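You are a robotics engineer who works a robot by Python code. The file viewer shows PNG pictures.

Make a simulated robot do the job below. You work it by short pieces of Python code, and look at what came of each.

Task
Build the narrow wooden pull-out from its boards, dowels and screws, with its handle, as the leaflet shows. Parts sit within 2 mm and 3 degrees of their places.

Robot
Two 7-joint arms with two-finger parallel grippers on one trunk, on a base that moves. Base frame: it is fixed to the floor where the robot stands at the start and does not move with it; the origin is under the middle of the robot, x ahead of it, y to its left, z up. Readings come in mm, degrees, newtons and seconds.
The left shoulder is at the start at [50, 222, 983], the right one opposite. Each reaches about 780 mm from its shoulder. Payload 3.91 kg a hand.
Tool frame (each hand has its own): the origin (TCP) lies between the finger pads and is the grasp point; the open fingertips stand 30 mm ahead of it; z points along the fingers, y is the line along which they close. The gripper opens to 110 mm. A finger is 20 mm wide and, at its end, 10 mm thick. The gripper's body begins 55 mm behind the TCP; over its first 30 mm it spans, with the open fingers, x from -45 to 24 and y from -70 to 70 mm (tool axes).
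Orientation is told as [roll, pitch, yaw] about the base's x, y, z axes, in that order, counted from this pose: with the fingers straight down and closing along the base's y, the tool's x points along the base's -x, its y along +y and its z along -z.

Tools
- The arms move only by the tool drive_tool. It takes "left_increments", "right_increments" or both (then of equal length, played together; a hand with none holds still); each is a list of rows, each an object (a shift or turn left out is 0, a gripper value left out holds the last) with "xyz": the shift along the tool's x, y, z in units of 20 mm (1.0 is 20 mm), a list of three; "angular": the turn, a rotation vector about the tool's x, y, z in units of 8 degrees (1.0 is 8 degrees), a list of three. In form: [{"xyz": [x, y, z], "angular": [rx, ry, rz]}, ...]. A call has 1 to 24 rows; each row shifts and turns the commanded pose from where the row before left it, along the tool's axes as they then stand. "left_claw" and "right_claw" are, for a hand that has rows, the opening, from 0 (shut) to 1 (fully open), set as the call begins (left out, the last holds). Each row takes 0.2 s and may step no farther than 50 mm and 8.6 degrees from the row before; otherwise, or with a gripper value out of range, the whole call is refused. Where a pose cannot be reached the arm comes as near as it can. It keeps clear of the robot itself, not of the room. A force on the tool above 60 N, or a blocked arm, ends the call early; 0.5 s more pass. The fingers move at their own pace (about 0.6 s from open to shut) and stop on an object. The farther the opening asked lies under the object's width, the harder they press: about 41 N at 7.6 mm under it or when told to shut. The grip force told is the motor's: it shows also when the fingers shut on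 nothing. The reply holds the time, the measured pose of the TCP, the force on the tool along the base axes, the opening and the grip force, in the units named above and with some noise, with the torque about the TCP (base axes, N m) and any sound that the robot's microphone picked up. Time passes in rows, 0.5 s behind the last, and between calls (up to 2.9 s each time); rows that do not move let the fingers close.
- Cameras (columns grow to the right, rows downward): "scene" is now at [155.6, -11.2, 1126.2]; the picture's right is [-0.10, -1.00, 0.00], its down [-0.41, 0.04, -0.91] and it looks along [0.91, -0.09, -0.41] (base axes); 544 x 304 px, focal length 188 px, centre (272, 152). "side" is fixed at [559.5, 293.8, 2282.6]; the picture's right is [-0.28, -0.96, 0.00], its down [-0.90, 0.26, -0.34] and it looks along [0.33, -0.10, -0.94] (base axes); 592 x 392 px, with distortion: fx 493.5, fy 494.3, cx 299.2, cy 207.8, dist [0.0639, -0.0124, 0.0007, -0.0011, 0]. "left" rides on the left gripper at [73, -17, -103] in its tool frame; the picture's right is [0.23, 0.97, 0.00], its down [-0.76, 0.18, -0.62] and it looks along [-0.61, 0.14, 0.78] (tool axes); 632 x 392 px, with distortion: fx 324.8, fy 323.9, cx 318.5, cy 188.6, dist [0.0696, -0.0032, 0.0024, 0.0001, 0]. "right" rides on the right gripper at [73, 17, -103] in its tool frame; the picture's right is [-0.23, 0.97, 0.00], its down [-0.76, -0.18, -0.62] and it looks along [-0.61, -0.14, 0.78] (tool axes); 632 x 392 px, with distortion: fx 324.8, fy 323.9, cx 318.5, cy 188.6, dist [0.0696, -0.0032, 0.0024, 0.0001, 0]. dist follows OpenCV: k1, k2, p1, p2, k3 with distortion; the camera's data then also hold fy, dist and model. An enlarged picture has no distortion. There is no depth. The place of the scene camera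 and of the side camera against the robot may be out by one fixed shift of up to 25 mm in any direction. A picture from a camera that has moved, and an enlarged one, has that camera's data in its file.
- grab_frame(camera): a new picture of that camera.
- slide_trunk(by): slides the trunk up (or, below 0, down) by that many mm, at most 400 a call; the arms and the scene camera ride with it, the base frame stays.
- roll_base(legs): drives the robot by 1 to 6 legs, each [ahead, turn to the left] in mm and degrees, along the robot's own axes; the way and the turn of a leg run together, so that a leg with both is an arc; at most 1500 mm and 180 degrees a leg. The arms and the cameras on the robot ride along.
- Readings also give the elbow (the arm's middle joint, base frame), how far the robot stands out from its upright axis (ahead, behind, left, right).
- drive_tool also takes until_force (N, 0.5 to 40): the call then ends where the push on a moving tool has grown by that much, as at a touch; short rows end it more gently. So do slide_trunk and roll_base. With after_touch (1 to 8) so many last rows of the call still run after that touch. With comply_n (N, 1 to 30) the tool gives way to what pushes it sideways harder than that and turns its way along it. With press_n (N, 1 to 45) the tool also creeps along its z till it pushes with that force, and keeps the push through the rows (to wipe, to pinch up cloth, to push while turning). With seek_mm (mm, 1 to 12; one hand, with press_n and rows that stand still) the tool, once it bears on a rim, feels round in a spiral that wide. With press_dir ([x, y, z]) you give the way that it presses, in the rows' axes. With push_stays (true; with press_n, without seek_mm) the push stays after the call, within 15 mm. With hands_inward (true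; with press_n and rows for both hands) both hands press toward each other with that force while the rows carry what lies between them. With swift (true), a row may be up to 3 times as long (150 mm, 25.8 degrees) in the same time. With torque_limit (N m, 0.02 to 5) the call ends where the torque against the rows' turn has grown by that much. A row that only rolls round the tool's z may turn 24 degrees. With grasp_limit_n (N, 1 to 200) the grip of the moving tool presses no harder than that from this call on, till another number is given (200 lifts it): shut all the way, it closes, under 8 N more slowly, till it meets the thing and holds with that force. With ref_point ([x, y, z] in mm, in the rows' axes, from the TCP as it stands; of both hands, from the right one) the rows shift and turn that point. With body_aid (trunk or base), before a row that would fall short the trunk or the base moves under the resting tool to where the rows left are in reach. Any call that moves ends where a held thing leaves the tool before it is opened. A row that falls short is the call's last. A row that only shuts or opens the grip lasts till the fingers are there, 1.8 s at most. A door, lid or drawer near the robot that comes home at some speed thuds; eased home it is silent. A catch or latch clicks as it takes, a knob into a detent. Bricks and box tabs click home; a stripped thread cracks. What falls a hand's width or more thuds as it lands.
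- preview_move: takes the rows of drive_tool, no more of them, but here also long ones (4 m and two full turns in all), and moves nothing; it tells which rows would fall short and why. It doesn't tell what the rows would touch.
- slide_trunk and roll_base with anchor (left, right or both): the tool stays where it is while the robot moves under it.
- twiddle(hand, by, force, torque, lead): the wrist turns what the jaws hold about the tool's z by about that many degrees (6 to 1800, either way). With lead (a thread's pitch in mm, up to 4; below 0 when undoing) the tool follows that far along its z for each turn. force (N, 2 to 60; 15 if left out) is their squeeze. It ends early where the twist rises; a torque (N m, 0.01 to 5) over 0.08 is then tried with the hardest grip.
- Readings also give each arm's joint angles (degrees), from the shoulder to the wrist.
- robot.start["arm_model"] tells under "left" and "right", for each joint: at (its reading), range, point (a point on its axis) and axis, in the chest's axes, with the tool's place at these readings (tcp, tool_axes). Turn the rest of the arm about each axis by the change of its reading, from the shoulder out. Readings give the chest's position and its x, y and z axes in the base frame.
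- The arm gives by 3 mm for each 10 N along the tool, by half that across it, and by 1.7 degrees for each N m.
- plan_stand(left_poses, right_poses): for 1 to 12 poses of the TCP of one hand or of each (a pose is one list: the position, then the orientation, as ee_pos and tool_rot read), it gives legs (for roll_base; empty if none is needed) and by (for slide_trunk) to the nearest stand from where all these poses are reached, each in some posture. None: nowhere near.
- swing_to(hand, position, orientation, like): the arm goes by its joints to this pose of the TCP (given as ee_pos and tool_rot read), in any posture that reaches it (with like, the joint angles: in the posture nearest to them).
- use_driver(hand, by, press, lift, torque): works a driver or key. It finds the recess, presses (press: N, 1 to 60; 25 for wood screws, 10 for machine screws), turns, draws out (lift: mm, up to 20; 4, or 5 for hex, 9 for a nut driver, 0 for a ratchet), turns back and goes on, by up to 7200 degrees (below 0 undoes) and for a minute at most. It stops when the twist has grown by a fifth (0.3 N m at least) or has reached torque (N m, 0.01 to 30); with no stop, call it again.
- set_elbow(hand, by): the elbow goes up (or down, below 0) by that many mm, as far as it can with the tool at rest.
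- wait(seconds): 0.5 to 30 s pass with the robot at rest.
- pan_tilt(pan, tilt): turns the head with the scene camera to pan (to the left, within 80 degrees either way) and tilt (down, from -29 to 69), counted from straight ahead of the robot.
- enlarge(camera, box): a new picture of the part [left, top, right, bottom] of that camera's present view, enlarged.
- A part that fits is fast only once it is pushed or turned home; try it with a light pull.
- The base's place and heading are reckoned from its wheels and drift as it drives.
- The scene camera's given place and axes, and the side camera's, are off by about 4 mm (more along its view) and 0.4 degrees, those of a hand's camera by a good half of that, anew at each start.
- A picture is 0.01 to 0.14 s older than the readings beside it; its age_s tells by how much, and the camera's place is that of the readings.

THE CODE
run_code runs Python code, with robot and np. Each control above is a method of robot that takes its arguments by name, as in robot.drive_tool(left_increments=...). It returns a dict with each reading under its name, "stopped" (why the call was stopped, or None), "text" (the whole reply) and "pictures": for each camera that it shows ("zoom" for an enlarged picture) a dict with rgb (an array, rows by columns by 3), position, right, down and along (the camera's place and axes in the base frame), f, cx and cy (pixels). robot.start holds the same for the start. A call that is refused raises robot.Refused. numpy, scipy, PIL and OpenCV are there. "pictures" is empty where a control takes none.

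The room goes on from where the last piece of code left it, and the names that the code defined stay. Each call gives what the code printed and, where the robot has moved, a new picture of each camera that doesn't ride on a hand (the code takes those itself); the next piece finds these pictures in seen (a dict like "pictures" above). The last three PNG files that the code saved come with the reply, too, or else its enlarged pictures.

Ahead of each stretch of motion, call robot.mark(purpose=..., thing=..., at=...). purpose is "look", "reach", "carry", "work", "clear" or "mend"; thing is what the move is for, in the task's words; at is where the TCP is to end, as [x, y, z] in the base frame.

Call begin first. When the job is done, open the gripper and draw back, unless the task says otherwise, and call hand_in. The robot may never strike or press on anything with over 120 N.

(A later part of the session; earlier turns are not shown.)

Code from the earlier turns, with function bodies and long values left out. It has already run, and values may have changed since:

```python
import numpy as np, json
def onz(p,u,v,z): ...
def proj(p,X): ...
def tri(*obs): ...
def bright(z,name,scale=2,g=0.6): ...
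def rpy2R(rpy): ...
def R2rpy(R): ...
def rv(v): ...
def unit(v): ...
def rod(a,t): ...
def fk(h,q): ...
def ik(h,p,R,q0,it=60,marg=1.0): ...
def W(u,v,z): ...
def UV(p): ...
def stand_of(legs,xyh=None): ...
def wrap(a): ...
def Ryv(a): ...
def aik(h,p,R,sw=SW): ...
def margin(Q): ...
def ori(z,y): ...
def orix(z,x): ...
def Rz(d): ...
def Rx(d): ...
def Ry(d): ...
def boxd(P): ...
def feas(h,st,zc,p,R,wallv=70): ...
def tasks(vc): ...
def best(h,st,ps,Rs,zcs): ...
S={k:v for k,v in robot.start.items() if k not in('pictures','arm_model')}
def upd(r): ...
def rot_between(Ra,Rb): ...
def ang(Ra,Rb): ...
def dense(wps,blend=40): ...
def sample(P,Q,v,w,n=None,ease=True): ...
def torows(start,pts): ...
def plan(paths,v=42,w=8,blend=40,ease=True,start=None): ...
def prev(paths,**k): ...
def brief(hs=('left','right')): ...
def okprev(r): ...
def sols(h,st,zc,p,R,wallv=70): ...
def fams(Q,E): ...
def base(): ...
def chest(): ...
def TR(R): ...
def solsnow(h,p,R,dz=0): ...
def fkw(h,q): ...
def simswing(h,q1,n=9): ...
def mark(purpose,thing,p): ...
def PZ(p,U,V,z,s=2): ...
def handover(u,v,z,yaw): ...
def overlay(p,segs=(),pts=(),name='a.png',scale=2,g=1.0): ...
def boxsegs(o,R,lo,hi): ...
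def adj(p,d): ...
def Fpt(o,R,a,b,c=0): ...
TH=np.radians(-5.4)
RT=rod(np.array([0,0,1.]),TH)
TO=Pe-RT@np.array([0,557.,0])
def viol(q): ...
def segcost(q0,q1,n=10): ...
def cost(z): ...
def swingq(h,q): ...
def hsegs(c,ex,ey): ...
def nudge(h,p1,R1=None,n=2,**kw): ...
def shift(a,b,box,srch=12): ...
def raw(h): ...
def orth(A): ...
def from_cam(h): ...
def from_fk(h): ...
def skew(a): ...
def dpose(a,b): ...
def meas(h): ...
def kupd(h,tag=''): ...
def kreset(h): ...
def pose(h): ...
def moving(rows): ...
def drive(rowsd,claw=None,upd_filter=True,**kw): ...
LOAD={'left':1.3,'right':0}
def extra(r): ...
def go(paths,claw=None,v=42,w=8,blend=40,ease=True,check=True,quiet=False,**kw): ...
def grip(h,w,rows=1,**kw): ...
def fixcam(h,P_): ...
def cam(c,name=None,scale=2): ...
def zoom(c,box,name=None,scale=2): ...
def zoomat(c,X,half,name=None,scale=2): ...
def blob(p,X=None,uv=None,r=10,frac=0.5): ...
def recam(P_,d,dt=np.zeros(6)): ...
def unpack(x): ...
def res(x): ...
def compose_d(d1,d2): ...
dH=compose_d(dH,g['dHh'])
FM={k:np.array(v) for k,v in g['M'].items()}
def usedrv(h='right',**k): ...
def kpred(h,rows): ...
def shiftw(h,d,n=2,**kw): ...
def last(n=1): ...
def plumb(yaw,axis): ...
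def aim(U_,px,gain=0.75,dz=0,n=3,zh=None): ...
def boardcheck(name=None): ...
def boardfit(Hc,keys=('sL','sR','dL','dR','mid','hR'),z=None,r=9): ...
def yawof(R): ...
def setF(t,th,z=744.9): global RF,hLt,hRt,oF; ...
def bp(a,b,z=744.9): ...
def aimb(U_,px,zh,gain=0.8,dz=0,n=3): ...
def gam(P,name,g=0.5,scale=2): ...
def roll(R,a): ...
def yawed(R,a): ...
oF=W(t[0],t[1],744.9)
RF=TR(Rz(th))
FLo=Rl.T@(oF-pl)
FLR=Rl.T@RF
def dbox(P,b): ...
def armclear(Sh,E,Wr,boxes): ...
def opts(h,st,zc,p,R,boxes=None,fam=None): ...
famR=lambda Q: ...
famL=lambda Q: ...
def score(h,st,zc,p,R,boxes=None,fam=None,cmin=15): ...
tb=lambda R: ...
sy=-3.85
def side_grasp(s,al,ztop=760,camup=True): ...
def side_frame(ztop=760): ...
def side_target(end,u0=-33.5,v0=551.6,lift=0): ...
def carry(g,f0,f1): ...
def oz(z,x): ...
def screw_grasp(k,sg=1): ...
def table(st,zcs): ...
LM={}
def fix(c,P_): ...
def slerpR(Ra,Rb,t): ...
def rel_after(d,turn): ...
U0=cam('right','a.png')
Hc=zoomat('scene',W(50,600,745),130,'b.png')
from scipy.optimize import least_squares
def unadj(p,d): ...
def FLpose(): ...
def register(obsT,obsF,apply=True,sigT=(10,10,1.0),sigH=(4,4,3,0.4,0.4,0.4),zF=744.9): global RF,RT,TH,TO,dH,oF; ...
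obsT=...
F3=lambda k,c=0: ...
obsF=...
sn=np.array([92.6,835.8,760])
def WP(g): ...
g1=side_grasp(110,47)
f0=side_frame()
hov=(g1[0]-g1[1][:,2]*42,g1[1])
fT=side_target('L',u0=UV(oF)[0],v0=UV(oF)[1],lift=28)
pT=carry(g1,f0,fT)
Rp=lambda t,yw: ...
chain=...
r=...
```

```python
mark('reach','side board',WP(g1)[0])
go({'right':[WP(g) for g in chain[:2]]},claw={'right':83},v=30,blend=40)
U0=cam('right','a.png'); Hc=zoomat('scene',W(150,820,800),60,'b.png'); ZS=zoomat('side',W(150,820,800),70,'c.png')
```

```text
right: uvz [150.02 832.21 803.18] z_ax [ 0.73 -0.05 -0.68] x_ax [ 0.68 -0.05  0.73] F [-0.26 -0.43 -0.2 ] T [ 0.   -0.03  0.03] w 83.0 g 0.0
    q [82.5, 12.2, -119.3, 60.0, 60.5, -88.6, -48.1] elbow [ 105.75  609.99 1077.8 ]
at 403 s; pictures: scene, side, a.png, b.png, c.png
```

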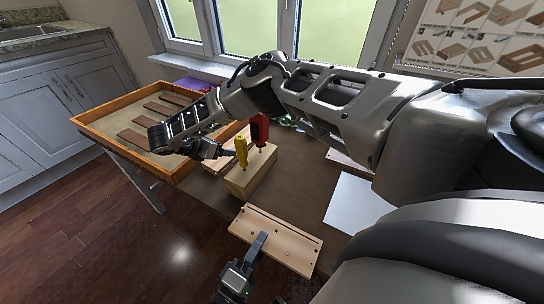

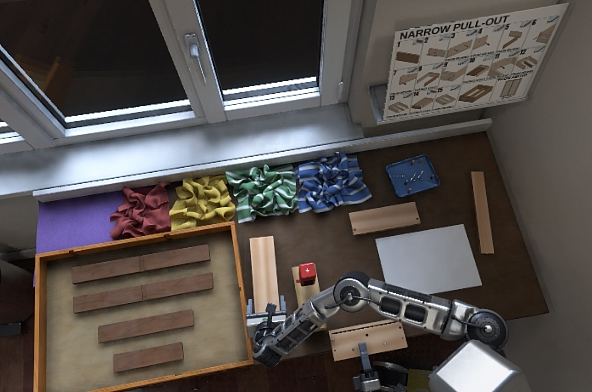

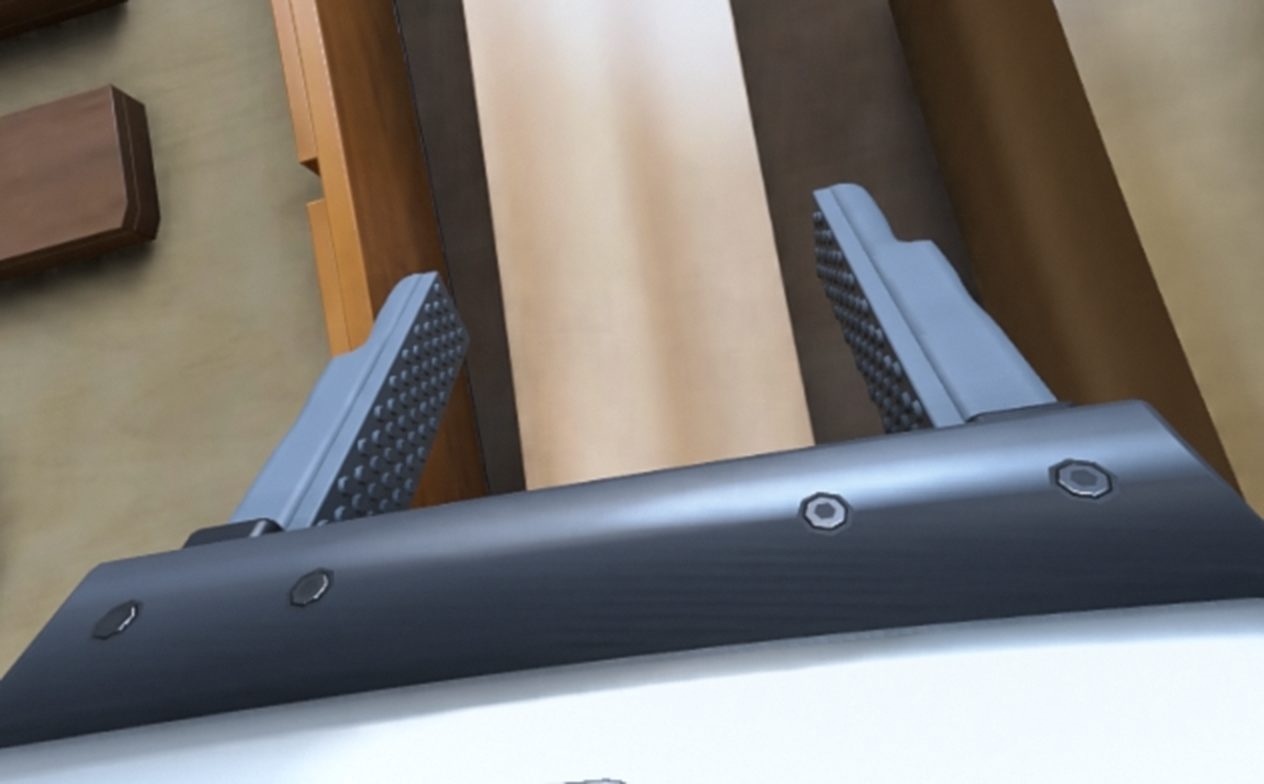

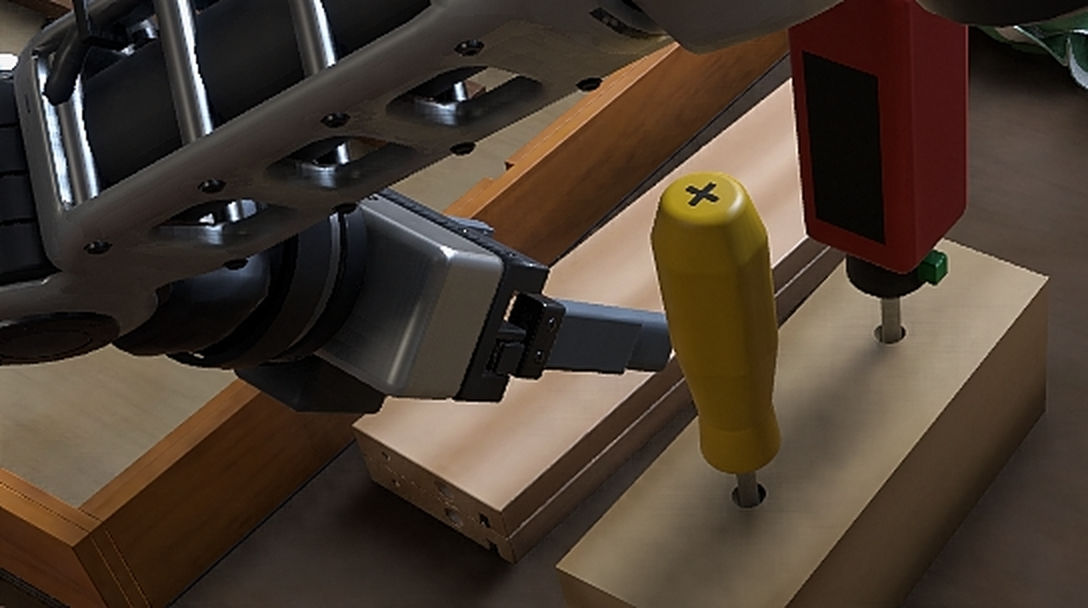

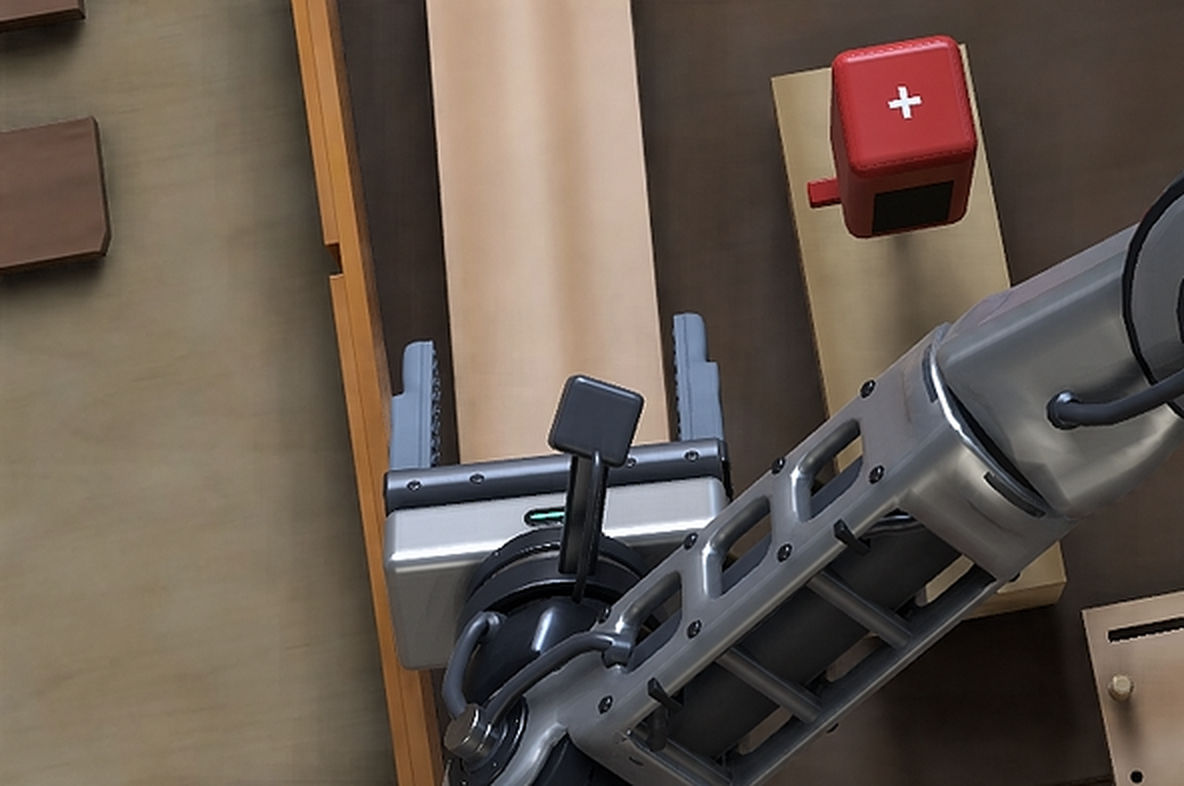

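```python
A=[PZ(U0,*px,760) for px in ((463,0),(527,489),(731,0),(814,444))]; print(np.array(A).round(1))
loc=[Rz(sy).T@(a-sn) for a in A]; print(np.array(loc).round(1))
print('hand',Rz(sy).T@(UV(pose('right')[0])-sn))
```

```text
[[271.5 861.8 760. ]
 [129.5 871.8 760. ]
 [245.  789.1 760. ]
 [124.3 798.2 760. ]]
[[176.7  37.9   0. ]
 [ 34.4  38.4   0. ]
 [155.2 -36.4   0. ]
 [ 34.1 -35.3   0. ]]
hand [57.53  0.27 43.18]
at 403 s; pictures: none, as the robot has not moved
```

```python
sn=sn+Rz(sy)@[0,0.9,0]; g1=side_grasp(110,47); g1=(g1[0]+[0,0,0.7],g1[1])
go({'right':[WP(g1)]},v=12,until_force=6)
p,R=pose('right'); Hc=zoomat('scene',p+R@[0,42,25],16,'b.png'); U0=cam('right','a.png')
for X in ([-10,41.5,30],[10,41.5,30]): print(UV(p+R@X),proj(Hc,p+R@X)*2)
```

```text
right: uvz [181.99 830.45 774.89] z_ax [ 0.73 -0.05 -0.68] x_ax [ 0.68 -0.04  0.73] F [ 0.53 -0.35  0.2 ] T [0.02 0.01 0.  ] w 83.0 g 0.1
    q [78.9, 13.3, -120.1, 54.3, 58.3, -83.0, -51.1] elbow [ 105.51  603.75 1058.  ]
[194.47 788.06 747.16] [534.66 389.59]
[208.08 787.21 761.79] [599.2  220.63]
at 408 s; pictures: scene, side, b.png, a.png
```

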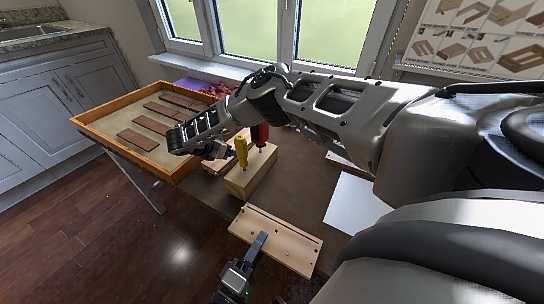

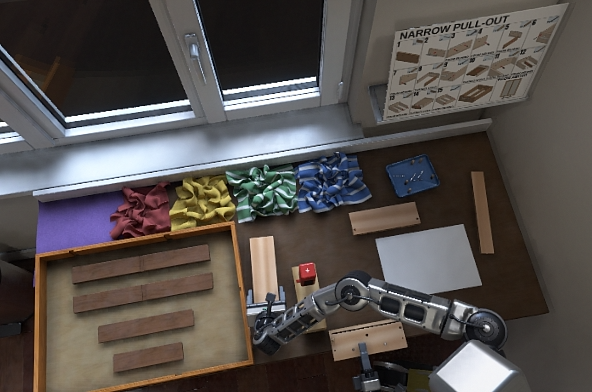

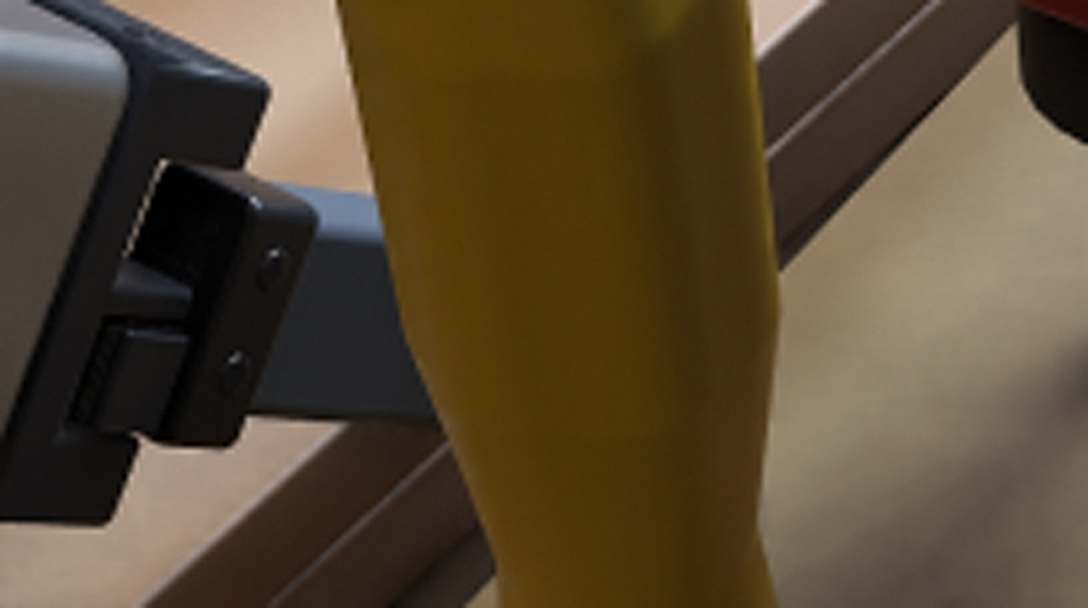

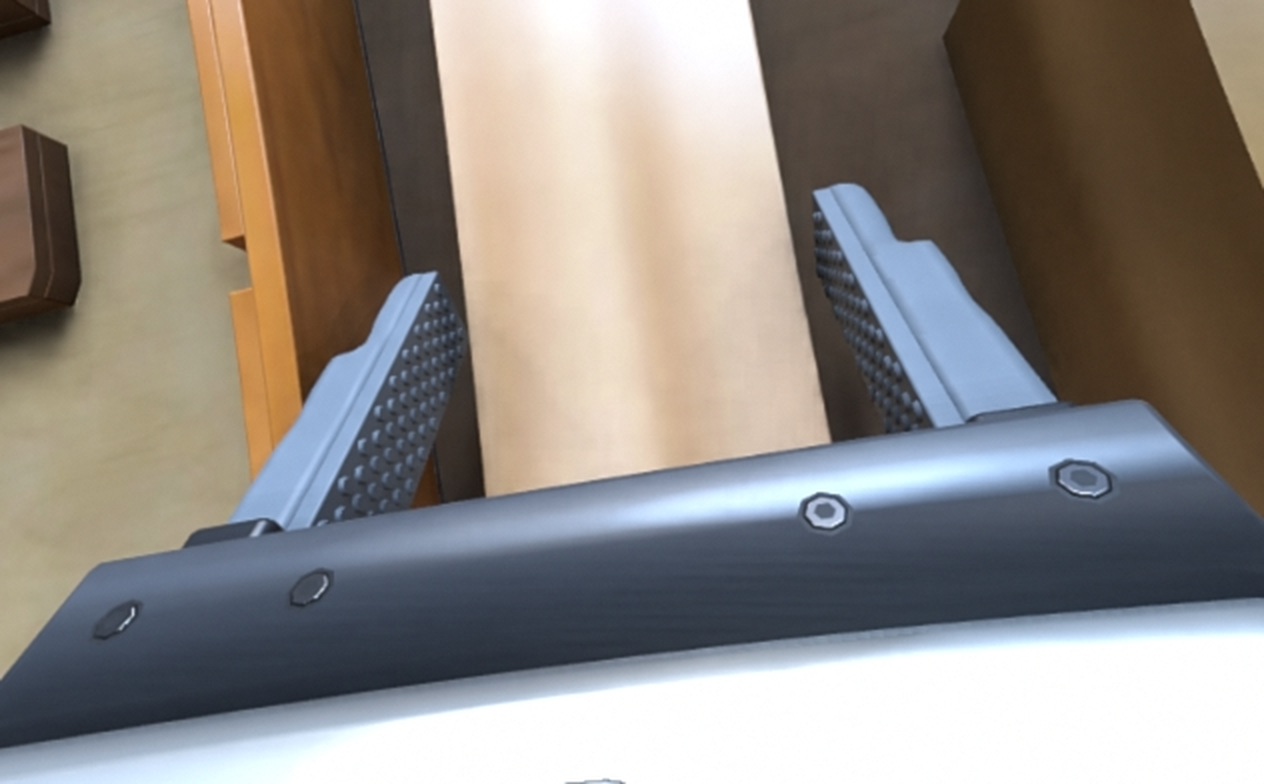

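```python
for z in (758,760):
    A=[PZ(U0,*px,z) for px in ((431,0),(486,496),(750,0),(831,441))]
    loc=np.array([Rz(sy).T@(a-sn) for a in A]); print(z,loc.round(1).tolist(),loc[:2,1].mean()-loc[2:,1].mean())
print('hand',Rz(sy).T@(UV(pose('right')[0])-sn), S['right_ee_pos'])
```

```text
758 [[187.6, 37.3, -2.0], [65.6, 38.0, -2.0], [166.7, -37.5, -2.0], [66.1, -36.9, -2.0]] 74.81012759476349
760 [[185.8, 36.4, 0.0], [65.6, 37.1, 0.0], [165.2, -37.3, 0.0], [66.0, -36.6, 0.0]] 73.73193279113873
hand [89.55 -0.23 14.89] [842.4, 326.6, 774.7]
at 408 s; pictures: none, as the robot has not moved
```

```python
grip('right',0,rows=3)
p,R=pose('right'); fs=side_frame(); SO=R.T@(W(*fs[0])-p); SR=R.T@TR(fs[1]); SO[1]=0+ (SO[1]-(SO+SR[:,0]*110)[1]); print(SO,SR)
mark('carry','side board',WP(pT)[0]-[0,0,28])
go({'right':[(p+RT@np.array([-4,0,45]),R)]},v=14); LOAD['right']=2.0
U0=cam('right','a.png'); Hc=zoomat('scene',W(200,820,790),60,'b.png')
```

```text
right width 74.8 grip 41.3 F [-0.25 -0.62 -0.2 ] T [-0.01  0.05 -0.01]
[-77.43  -0.45 -50.24] [[ 0.68  0.    0.73]
 [ 0.   -1.    0.  ]
 [ 0.73  0.   -0.68]]
right: uvz [177.49 831.12 819.01] z_ax [ 0.73 -0.05 -0.68] x_ax [ 0.68 -0.04  0.73] F [-0.44 -0.64 -2.4 ] T [-0.02  0.1  -0.02] w 74.8 g 41.2
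    q [84.2, 16.3, -118.1, 61.9, 59.2, -87.9, -51.3] elbow [ 122.89  596.98 1083.4 ]
at 413 s; pictures: scene, side, a.png, b.png
```

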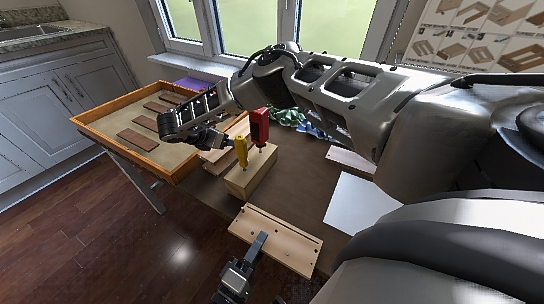

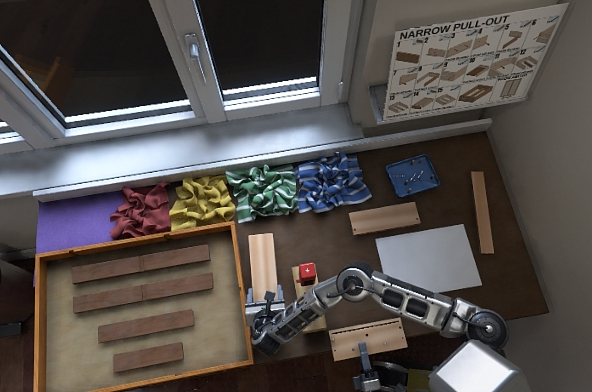

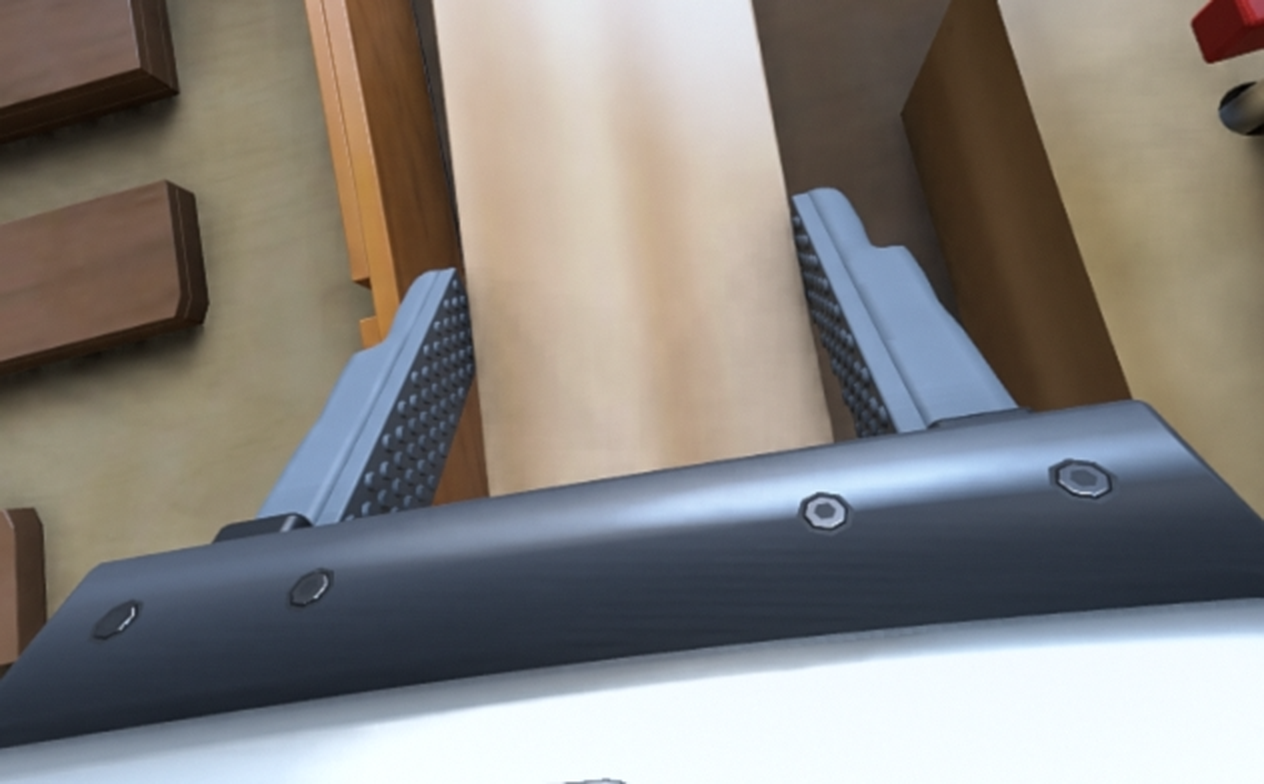

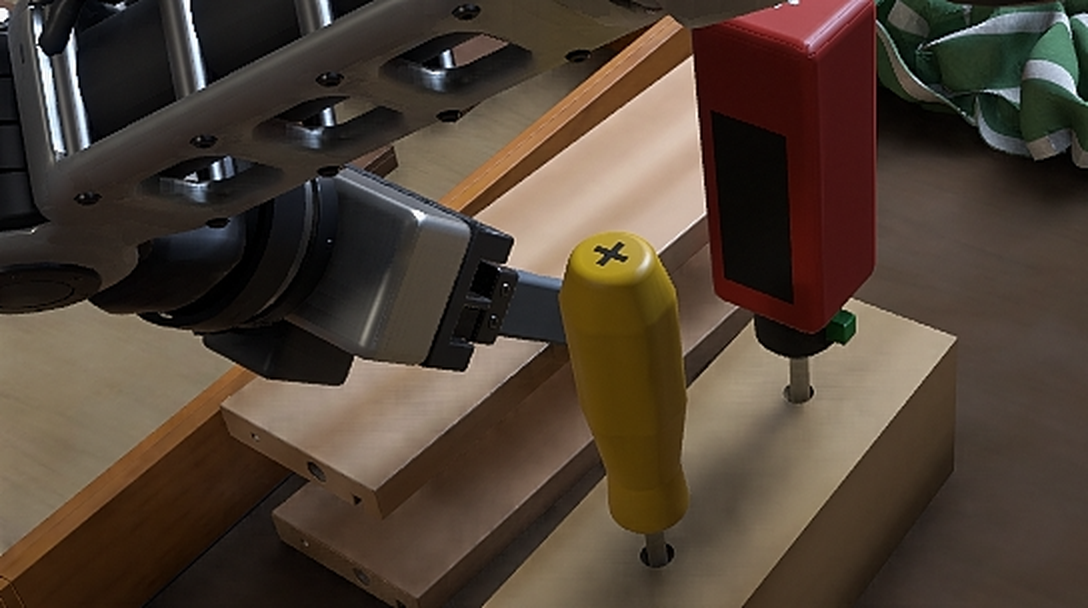

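```python
def side_pose_for(end,lift):
    o,Rf=oF,RF
    if end=='L': fo=Fpt(o,Rf,102.5,49.4,280+lift); fR=Rf@np.c_[[0,0,-1.],[-1,0,0],[0,1,0]]
    else: fo=Fpt(o,Rf,-102.5,49.4,lift); fR=Rf@np.c_[[0,0,1.],[-1,0,0],[0,-1,0]]
    Rt=fR@SR.T; return fo-Rt@SO,Rt
pT=side_pose_for('L',28)
path=[WP(g) for g in chain[4:7]]+[pT]
go({'right':path},v=32,w=7,blend=40)
U0=cam('right','a.png'); hD=Fpt(oF,RF,*FM['dL']); Hc=zoomat('scene',hD+[0,0,15],30,'b.png'); L0=cam('left','c.png')
```

```text
right: uvz [ 15.15 677.96 961.71] z_ax [ 0.01 -0.68 -0.73] x_ax [-0.    0.73 -0.68] F [ 0.79  0.17 -2.2 ] T [ 0.05 -0.02 -0.01] w 74.8 g 41.2
    q [101.4, 25.6, -110.7, 85.4, 126.4, -110.8, -143.3] elbow [ 160.3   569.52 1170.3 ]
at 422 s; pictures: scene, side, a.png, b.png, c.png
```

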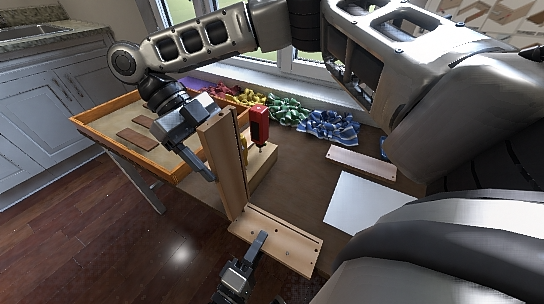

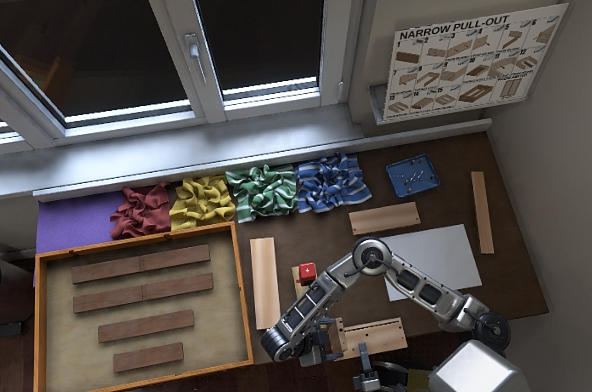

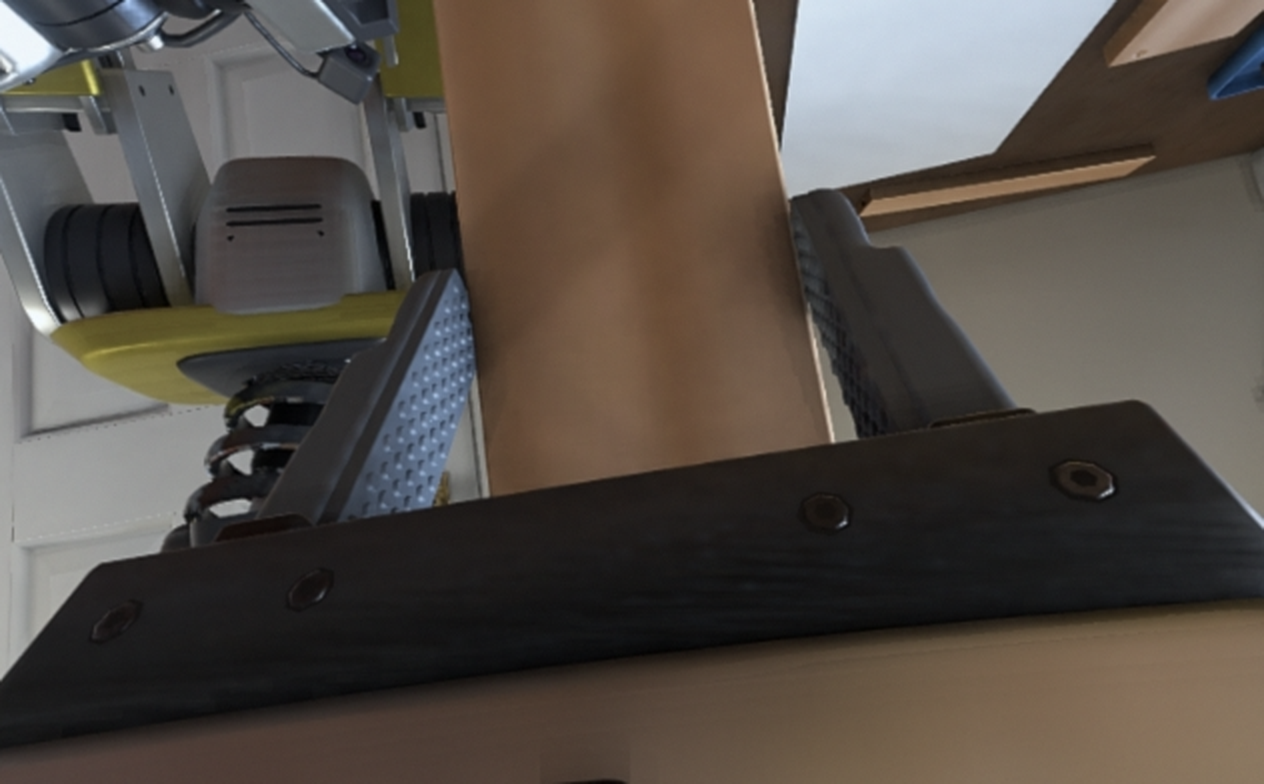

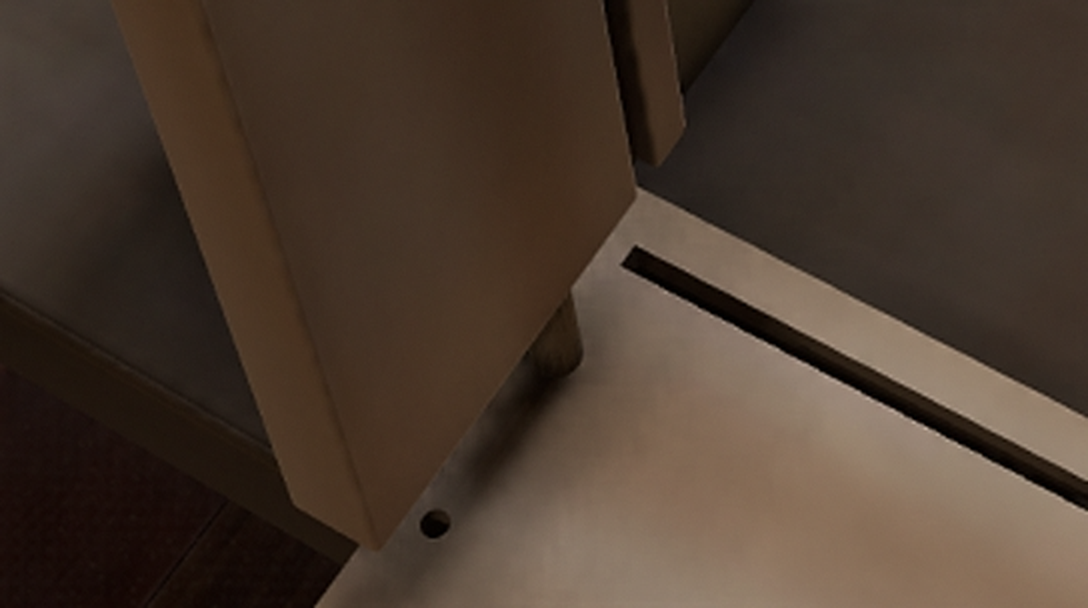

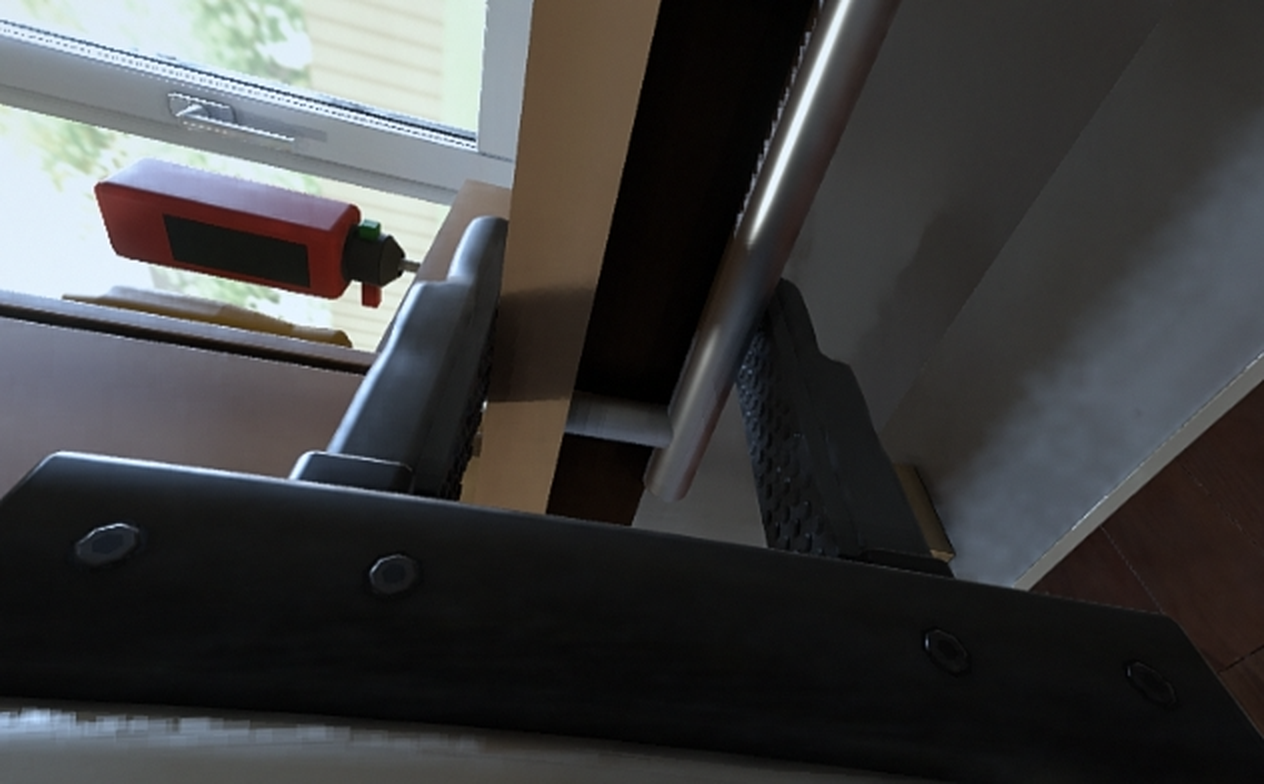

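```python
Hb=Hc
Ht=zoomat('scene',hD+[0,0,308]+RT@np.array([-8,0,0]),50); gam(Ht,'a.png',0.7)
Sb=zoomat('side',hD+[0,0,100],35); gam(Sb,'b.png',0.7)
Hf=zoomat('scene',Fpt(oF,RF,0,40),75,'c.png')
```

```text
at 425 s; pictures: a.png, b.png, c.png
```

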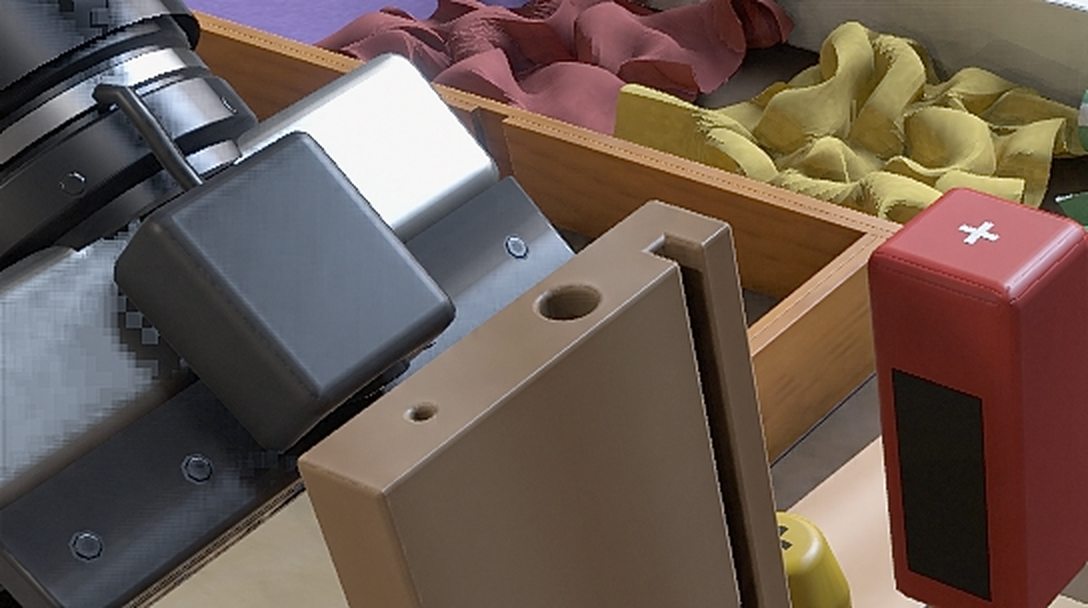

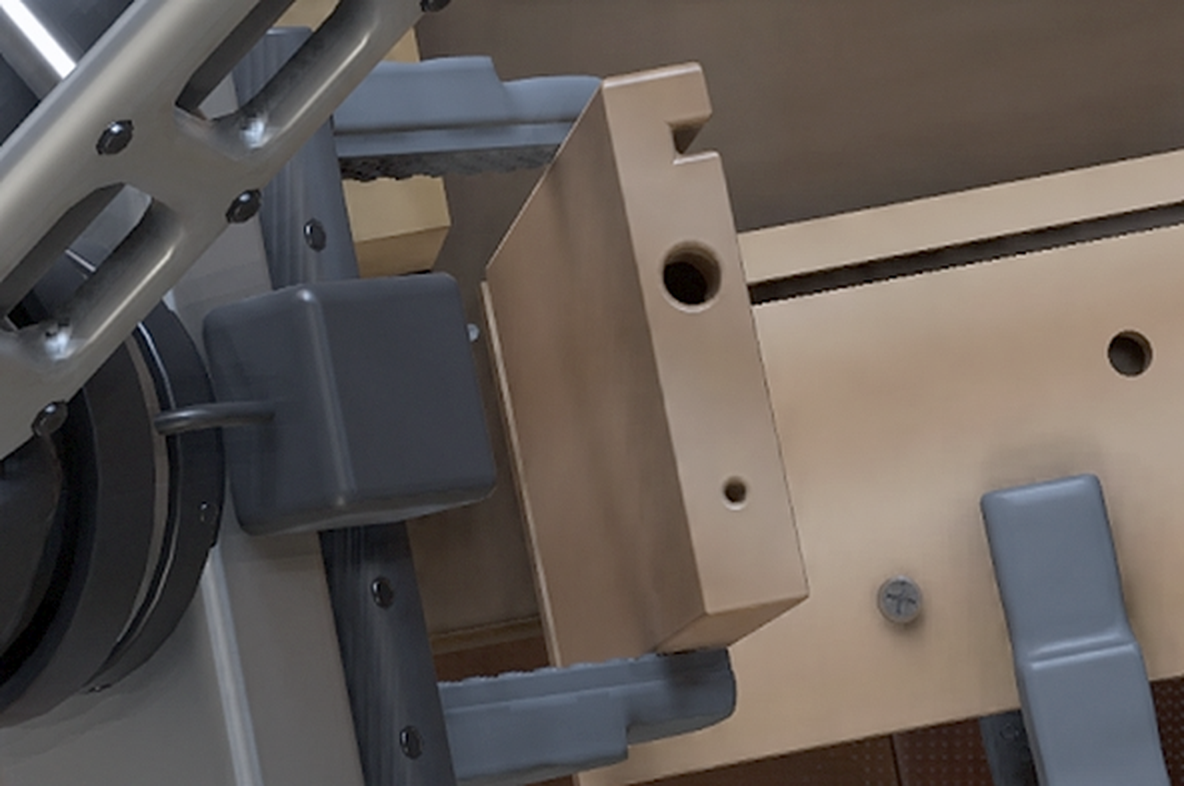

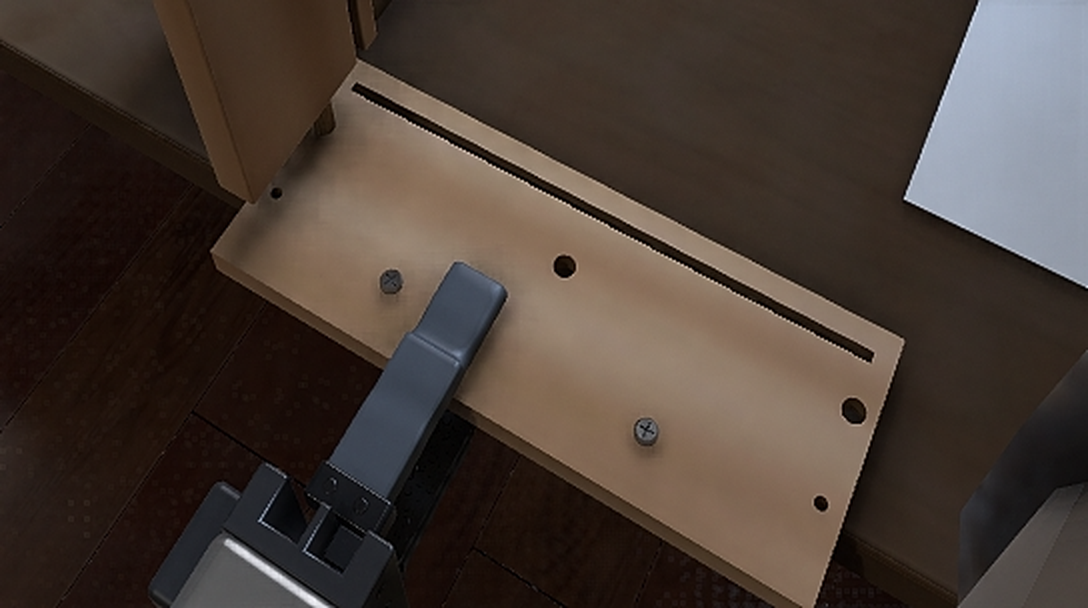

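```python
def shiftcam(pic,obs):
    "shift the camera sideways so that the front's features fit"
    off=np.mean([onz(pic,U/2,V/2,Fpt(oF,RF,*X)[2])-Fpt(oF,RF,*X) for U,V,X in obs],0); print('cam shift',(RT.T@off).round(2))
    q=dict(pic); q['position']=np.array(pic['position'])-off; return q,off
def moved(pic,off):
    q=dict(pic); q['position']=np.array(pic['position'])-off; return q
def fitpart(obs,ref,x0=None,prior=None,L=280,show=True):
    "part's displacement from its seat: shift (b,a,c) of the point ref and turn (about b,a,c) in the front's axes"
    ref=np.array([ref[1],ref[0],ref[2]],float); x0=np.zeros(6) if x0 is None else np.array(x0,float)
    sig=np.array(prior if prior is not None else [10,10,10,3,3,3],float)
    def res(x):
        e=[]
        for pic,U,V,X,sg in obs:
            Xl=np.array([X[1],X[0],X[2]+(x[6] if X[2]>200 else 0)],float); Xw=oF+RF@(ref+x[:3]+rv(x[3:6])@(Xl-ref))
            dist=(Xw-pic['position'])@pic['along']; e+=list((proj(pic,Xw)-[U/2,V/2])*dist/pic['f']/sg)
        return np.r_[e,(x[:6]-x0)/sig,x[6]/1.0]
    s=least_squares(res,np.r_[x0,0]); C=np.linalg.inv(s.jac.T@s.jac)
    if show: print('shift b,a,c',s.x[:3].round(2),'turn',s.x[3:6].round(2),'dL',s.x[6].round(2),'sd',np.sqrt(np.diag(C)).round(2)); print('res',[ (np.array(s.fun[2*i:2*i+2])*obs[i][4]).round(1).tolist() for i in range(len(obs))])
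    return s.x
t,th,e=boardfit(Hf,keys=('sL','sR','dR','mid')); print(t,th,e); oF=W(t[0],t[1],744.9); RF=TR(Rz(th))
Hb2,off=shiftcam(Hb,[(435,524,F3('sL'))]); Ht2=moved(Ht,off*0)
Sb2,offS=shiftcam(Sb,[(1130,353,F3('mid')),(900,599,(49.17,20.92,2.2))])
obs=[(Hb2,293,501,(110,12,0),.5),(Hb2,376,552,(95,12,0),.4),(Hb2,686,128,(95,86.9,0),.4),(Hb2,636,196,(95,74.3,0),.5),(Hb2,657,168,(95,78.3,0),.5),
(Ht2,569,303,(102.5,57.9,280),.8),(Ht2,421,412,(102.5,27.9,280),.8),(Ht2,298,459,(110,12,280),1),(Ht2,384,494,(95,12,280),1),(Ht2,655,200,(110,86.9,280),1),(Ht2,727,222,(95,86.9,280),1),
(Sb2,689,276,(102.5,57.9,280),.6),(Sb2,735,492,(102.5,27.9,280),.6),(Sb2,602,78,(110,86.9,280),.8),(Sb2,699,62,(95,86.9,280),.8),(Sb2,706,613,(110,12,280),.8),(Sb2,809,596,(95,12,280),.8),(Sb2,485,272,(110,86.9,0),.4)]
x=fitpart(obs,(102.5,57.9,0),x0=[0,0,28,0,0,0])
p,R=pose('right'); print('kinematic guess',RF.T@(p+R@(SO+SR@[280,-8.5,0])-Fpt(oF,RF,102.5,57.9)))
```

```text
[-31.8  552.68] 0.3036296213765238 [0.1  0.05 0.1  0.04]
cam shift [-0.16  0.07 -0.  ]
cam shift [ 0.83 -1.02  0.  ]
shift b,a,c [-0.15  1.11 26.15] turn [-0.17 -0.51  0.03] dL -1.58 sd [0.27 0.27 0.63 0.08 0.07 0.27 0.67]
res [[-0.8, 0.6], [0.1, 0.7], [-0.0, -0.2], [0.3, -0.4], [-0.5, 0.6], [-0.5, -0.0], [-0.2, 0.0], [-0.9, 0.1], [-0.9, -0.0], [-0.7, -0.4], [0.4, -0.0], [0.4, -0.5], [0.1, -0.4], [-0.5, -0.3], [0.5, -0.7], [0.0, 0.4], [0.4, -0.0], [-0.1, -1.1]]
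kinematic guess [-0.2   0.57 26.38]
at 425 s; pictures: none, as the robot has not moved
```

```python
def correct(h,ref,x,dc=0,gain=0.9,gr=0.8,n=3,**kw):
    "undo the fitted displacement x of the held part (about its point ref, front axes) and go dc along c"
    p,R=pose(h); Xr=Fpt(oF,RF,*ref)+RF@np.array(x[:3]); M=RF@rv(-np.array(x[3:6])*gr)@RF.T
    p2=Xr+M@(p-Xr)+RF@np.array([-x[0]*gain,-x[1]*gain,dc]); R2=M@R
    pts=[(p+(p2-p)*k/n,slerpR(R,R2,k/n)) for k in range(1,n+1)]
    r=drive({h:torows((p,R),pts)},**kw); brief([h]); return r
correct('right',(102.5,57.9,0),x,dc=-4)
Hb=zoomat('scene',hD+[0,0,15],30); gam(Hb,'a.png',0.7); Sb=zoomat('side',hD+[0,0,100],35); gam(Sb,'b.png',0.7)
```

```text
right: uvz [ 16.   676.49 957.9 ] z_ax [ 0.   -0.68 -0.73] x_ax [-0.01  0.73 -0.68] F [-0.63 -0.76 -1.9 ] T [-0.    0.02  0.03] w 74.8 g 41.2
    q [100.9, 26.1, -110.6, 85.6, 126.3, -110.5, -143.5] elbow [ 163.51  565.09 1167.8 ]
at 428 s; pictures: scene, side, a.png, b.png
```

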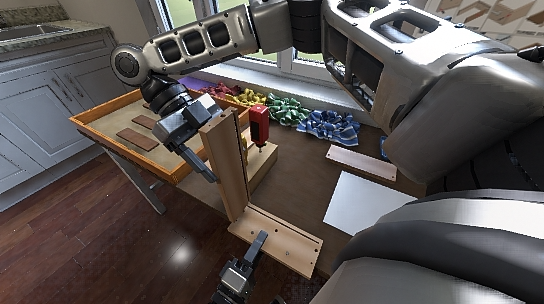

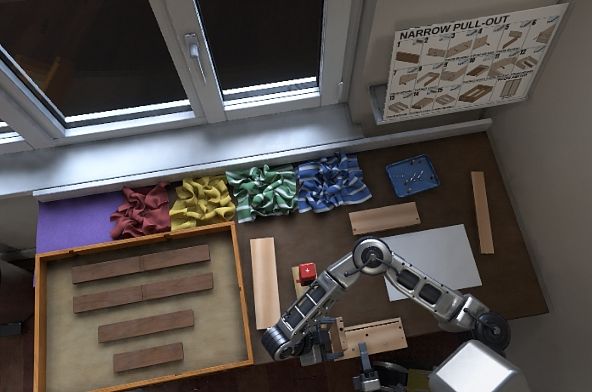

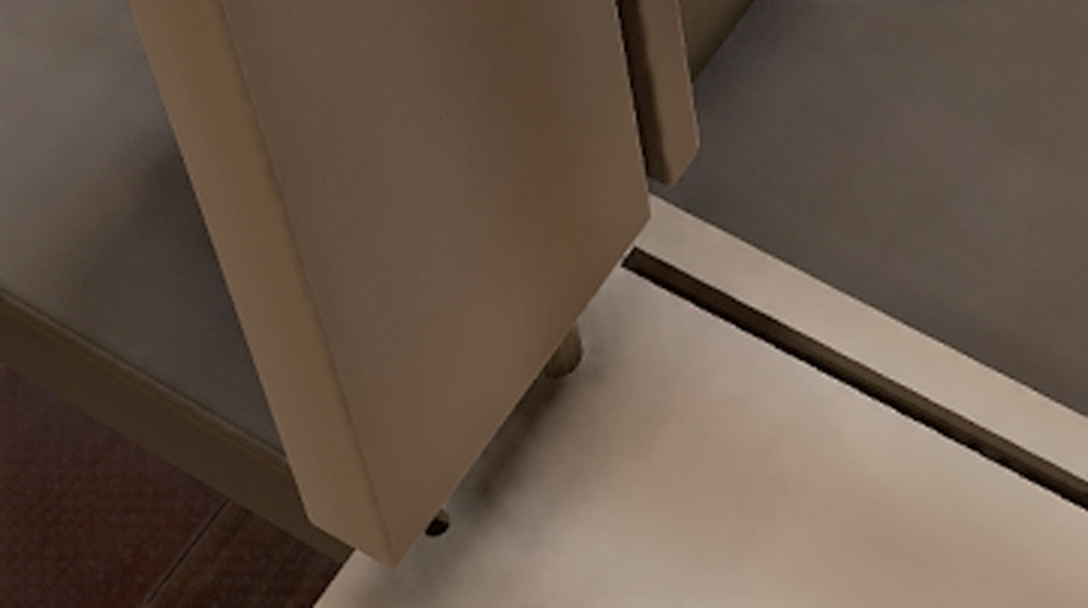

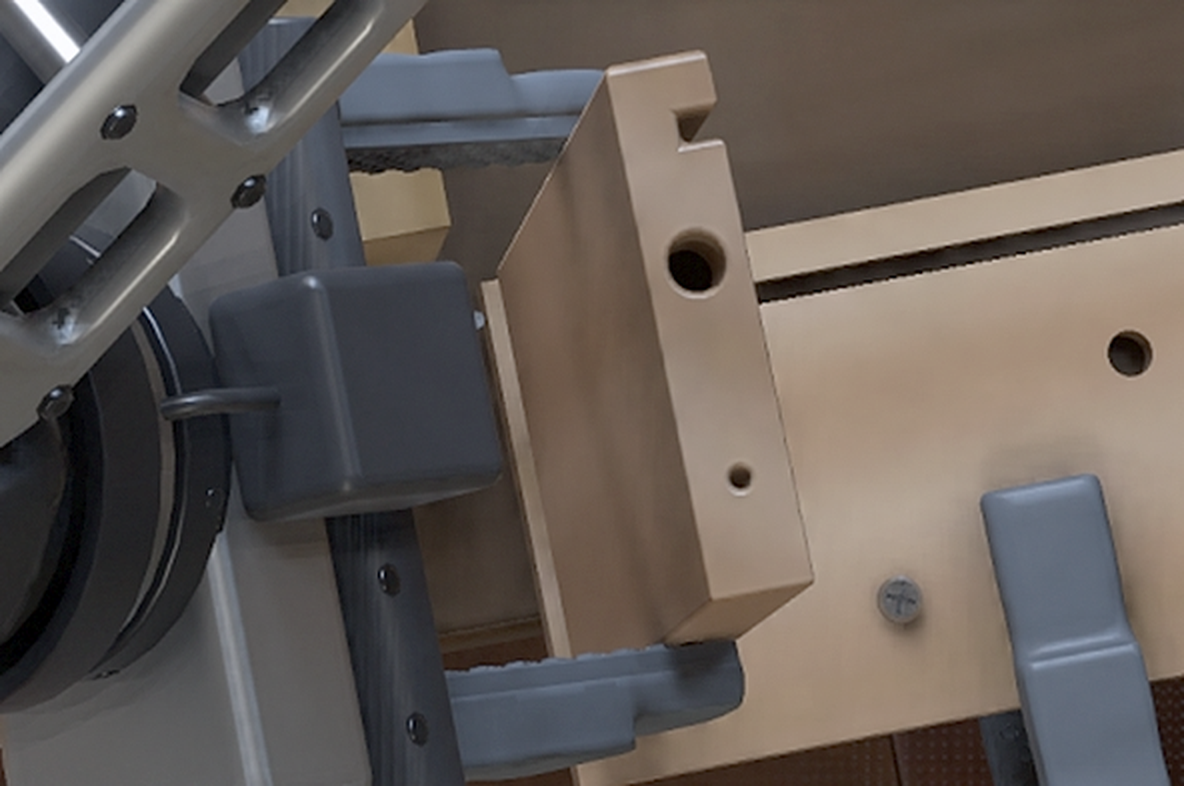

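```python
Hb2=moved(Hb,off); Sb2=moved(Sb,offS)
obs=[(Hb2,310,521,(110,12,0),.5),(Hb2,393,569,(95,12,0),.4),(Hb2,700,148,(95,86.9,0),.4),(Hb2,649,217,(95,74.3,0),.5),(Hb2,671,187,(95,78.3,0),.5),
(Sb2,695,263,(102.5,57.9,280),.6),(Sb2,740,478,(102.5,27.9,280),.6),(Sb2,607,68,(110,86.9,280),.8),(Sb2,705,51,(95,86.9,280),.8),(Sb2,710,600,(110,12,280),.8),(Sb2,814,581,(95,12,280),.8),(Sb2,497,275,(110,86.9,0),.4)]
x=fitpart(obs,(102.5,57.9,0),x0=[0,0,22.3,0,0,0],prior=[10,10,1,3,3,3])
```

```text
shift b,a,c [-0.5  -1.31 23.54] turn [-0.47 -0.13  0.14] dL -0.16 sd [0.27 0.27 0.61 0.09 0.08 0.29 1.  ]
res [[-0.9, 0.5], [-0.1, 0.9], [-0.1, -0.2], [0.4, -0.6], [-0.6, 0.7], [0.1, -0.2], [-0.0, -0.0], [-0.7, -0.3], [0.0, -0.6], [0.1, 0.5], [0.3, 0.4], [-0.0, -1.4]]
at 428 s; pictures: none, as the robot has not moved
```

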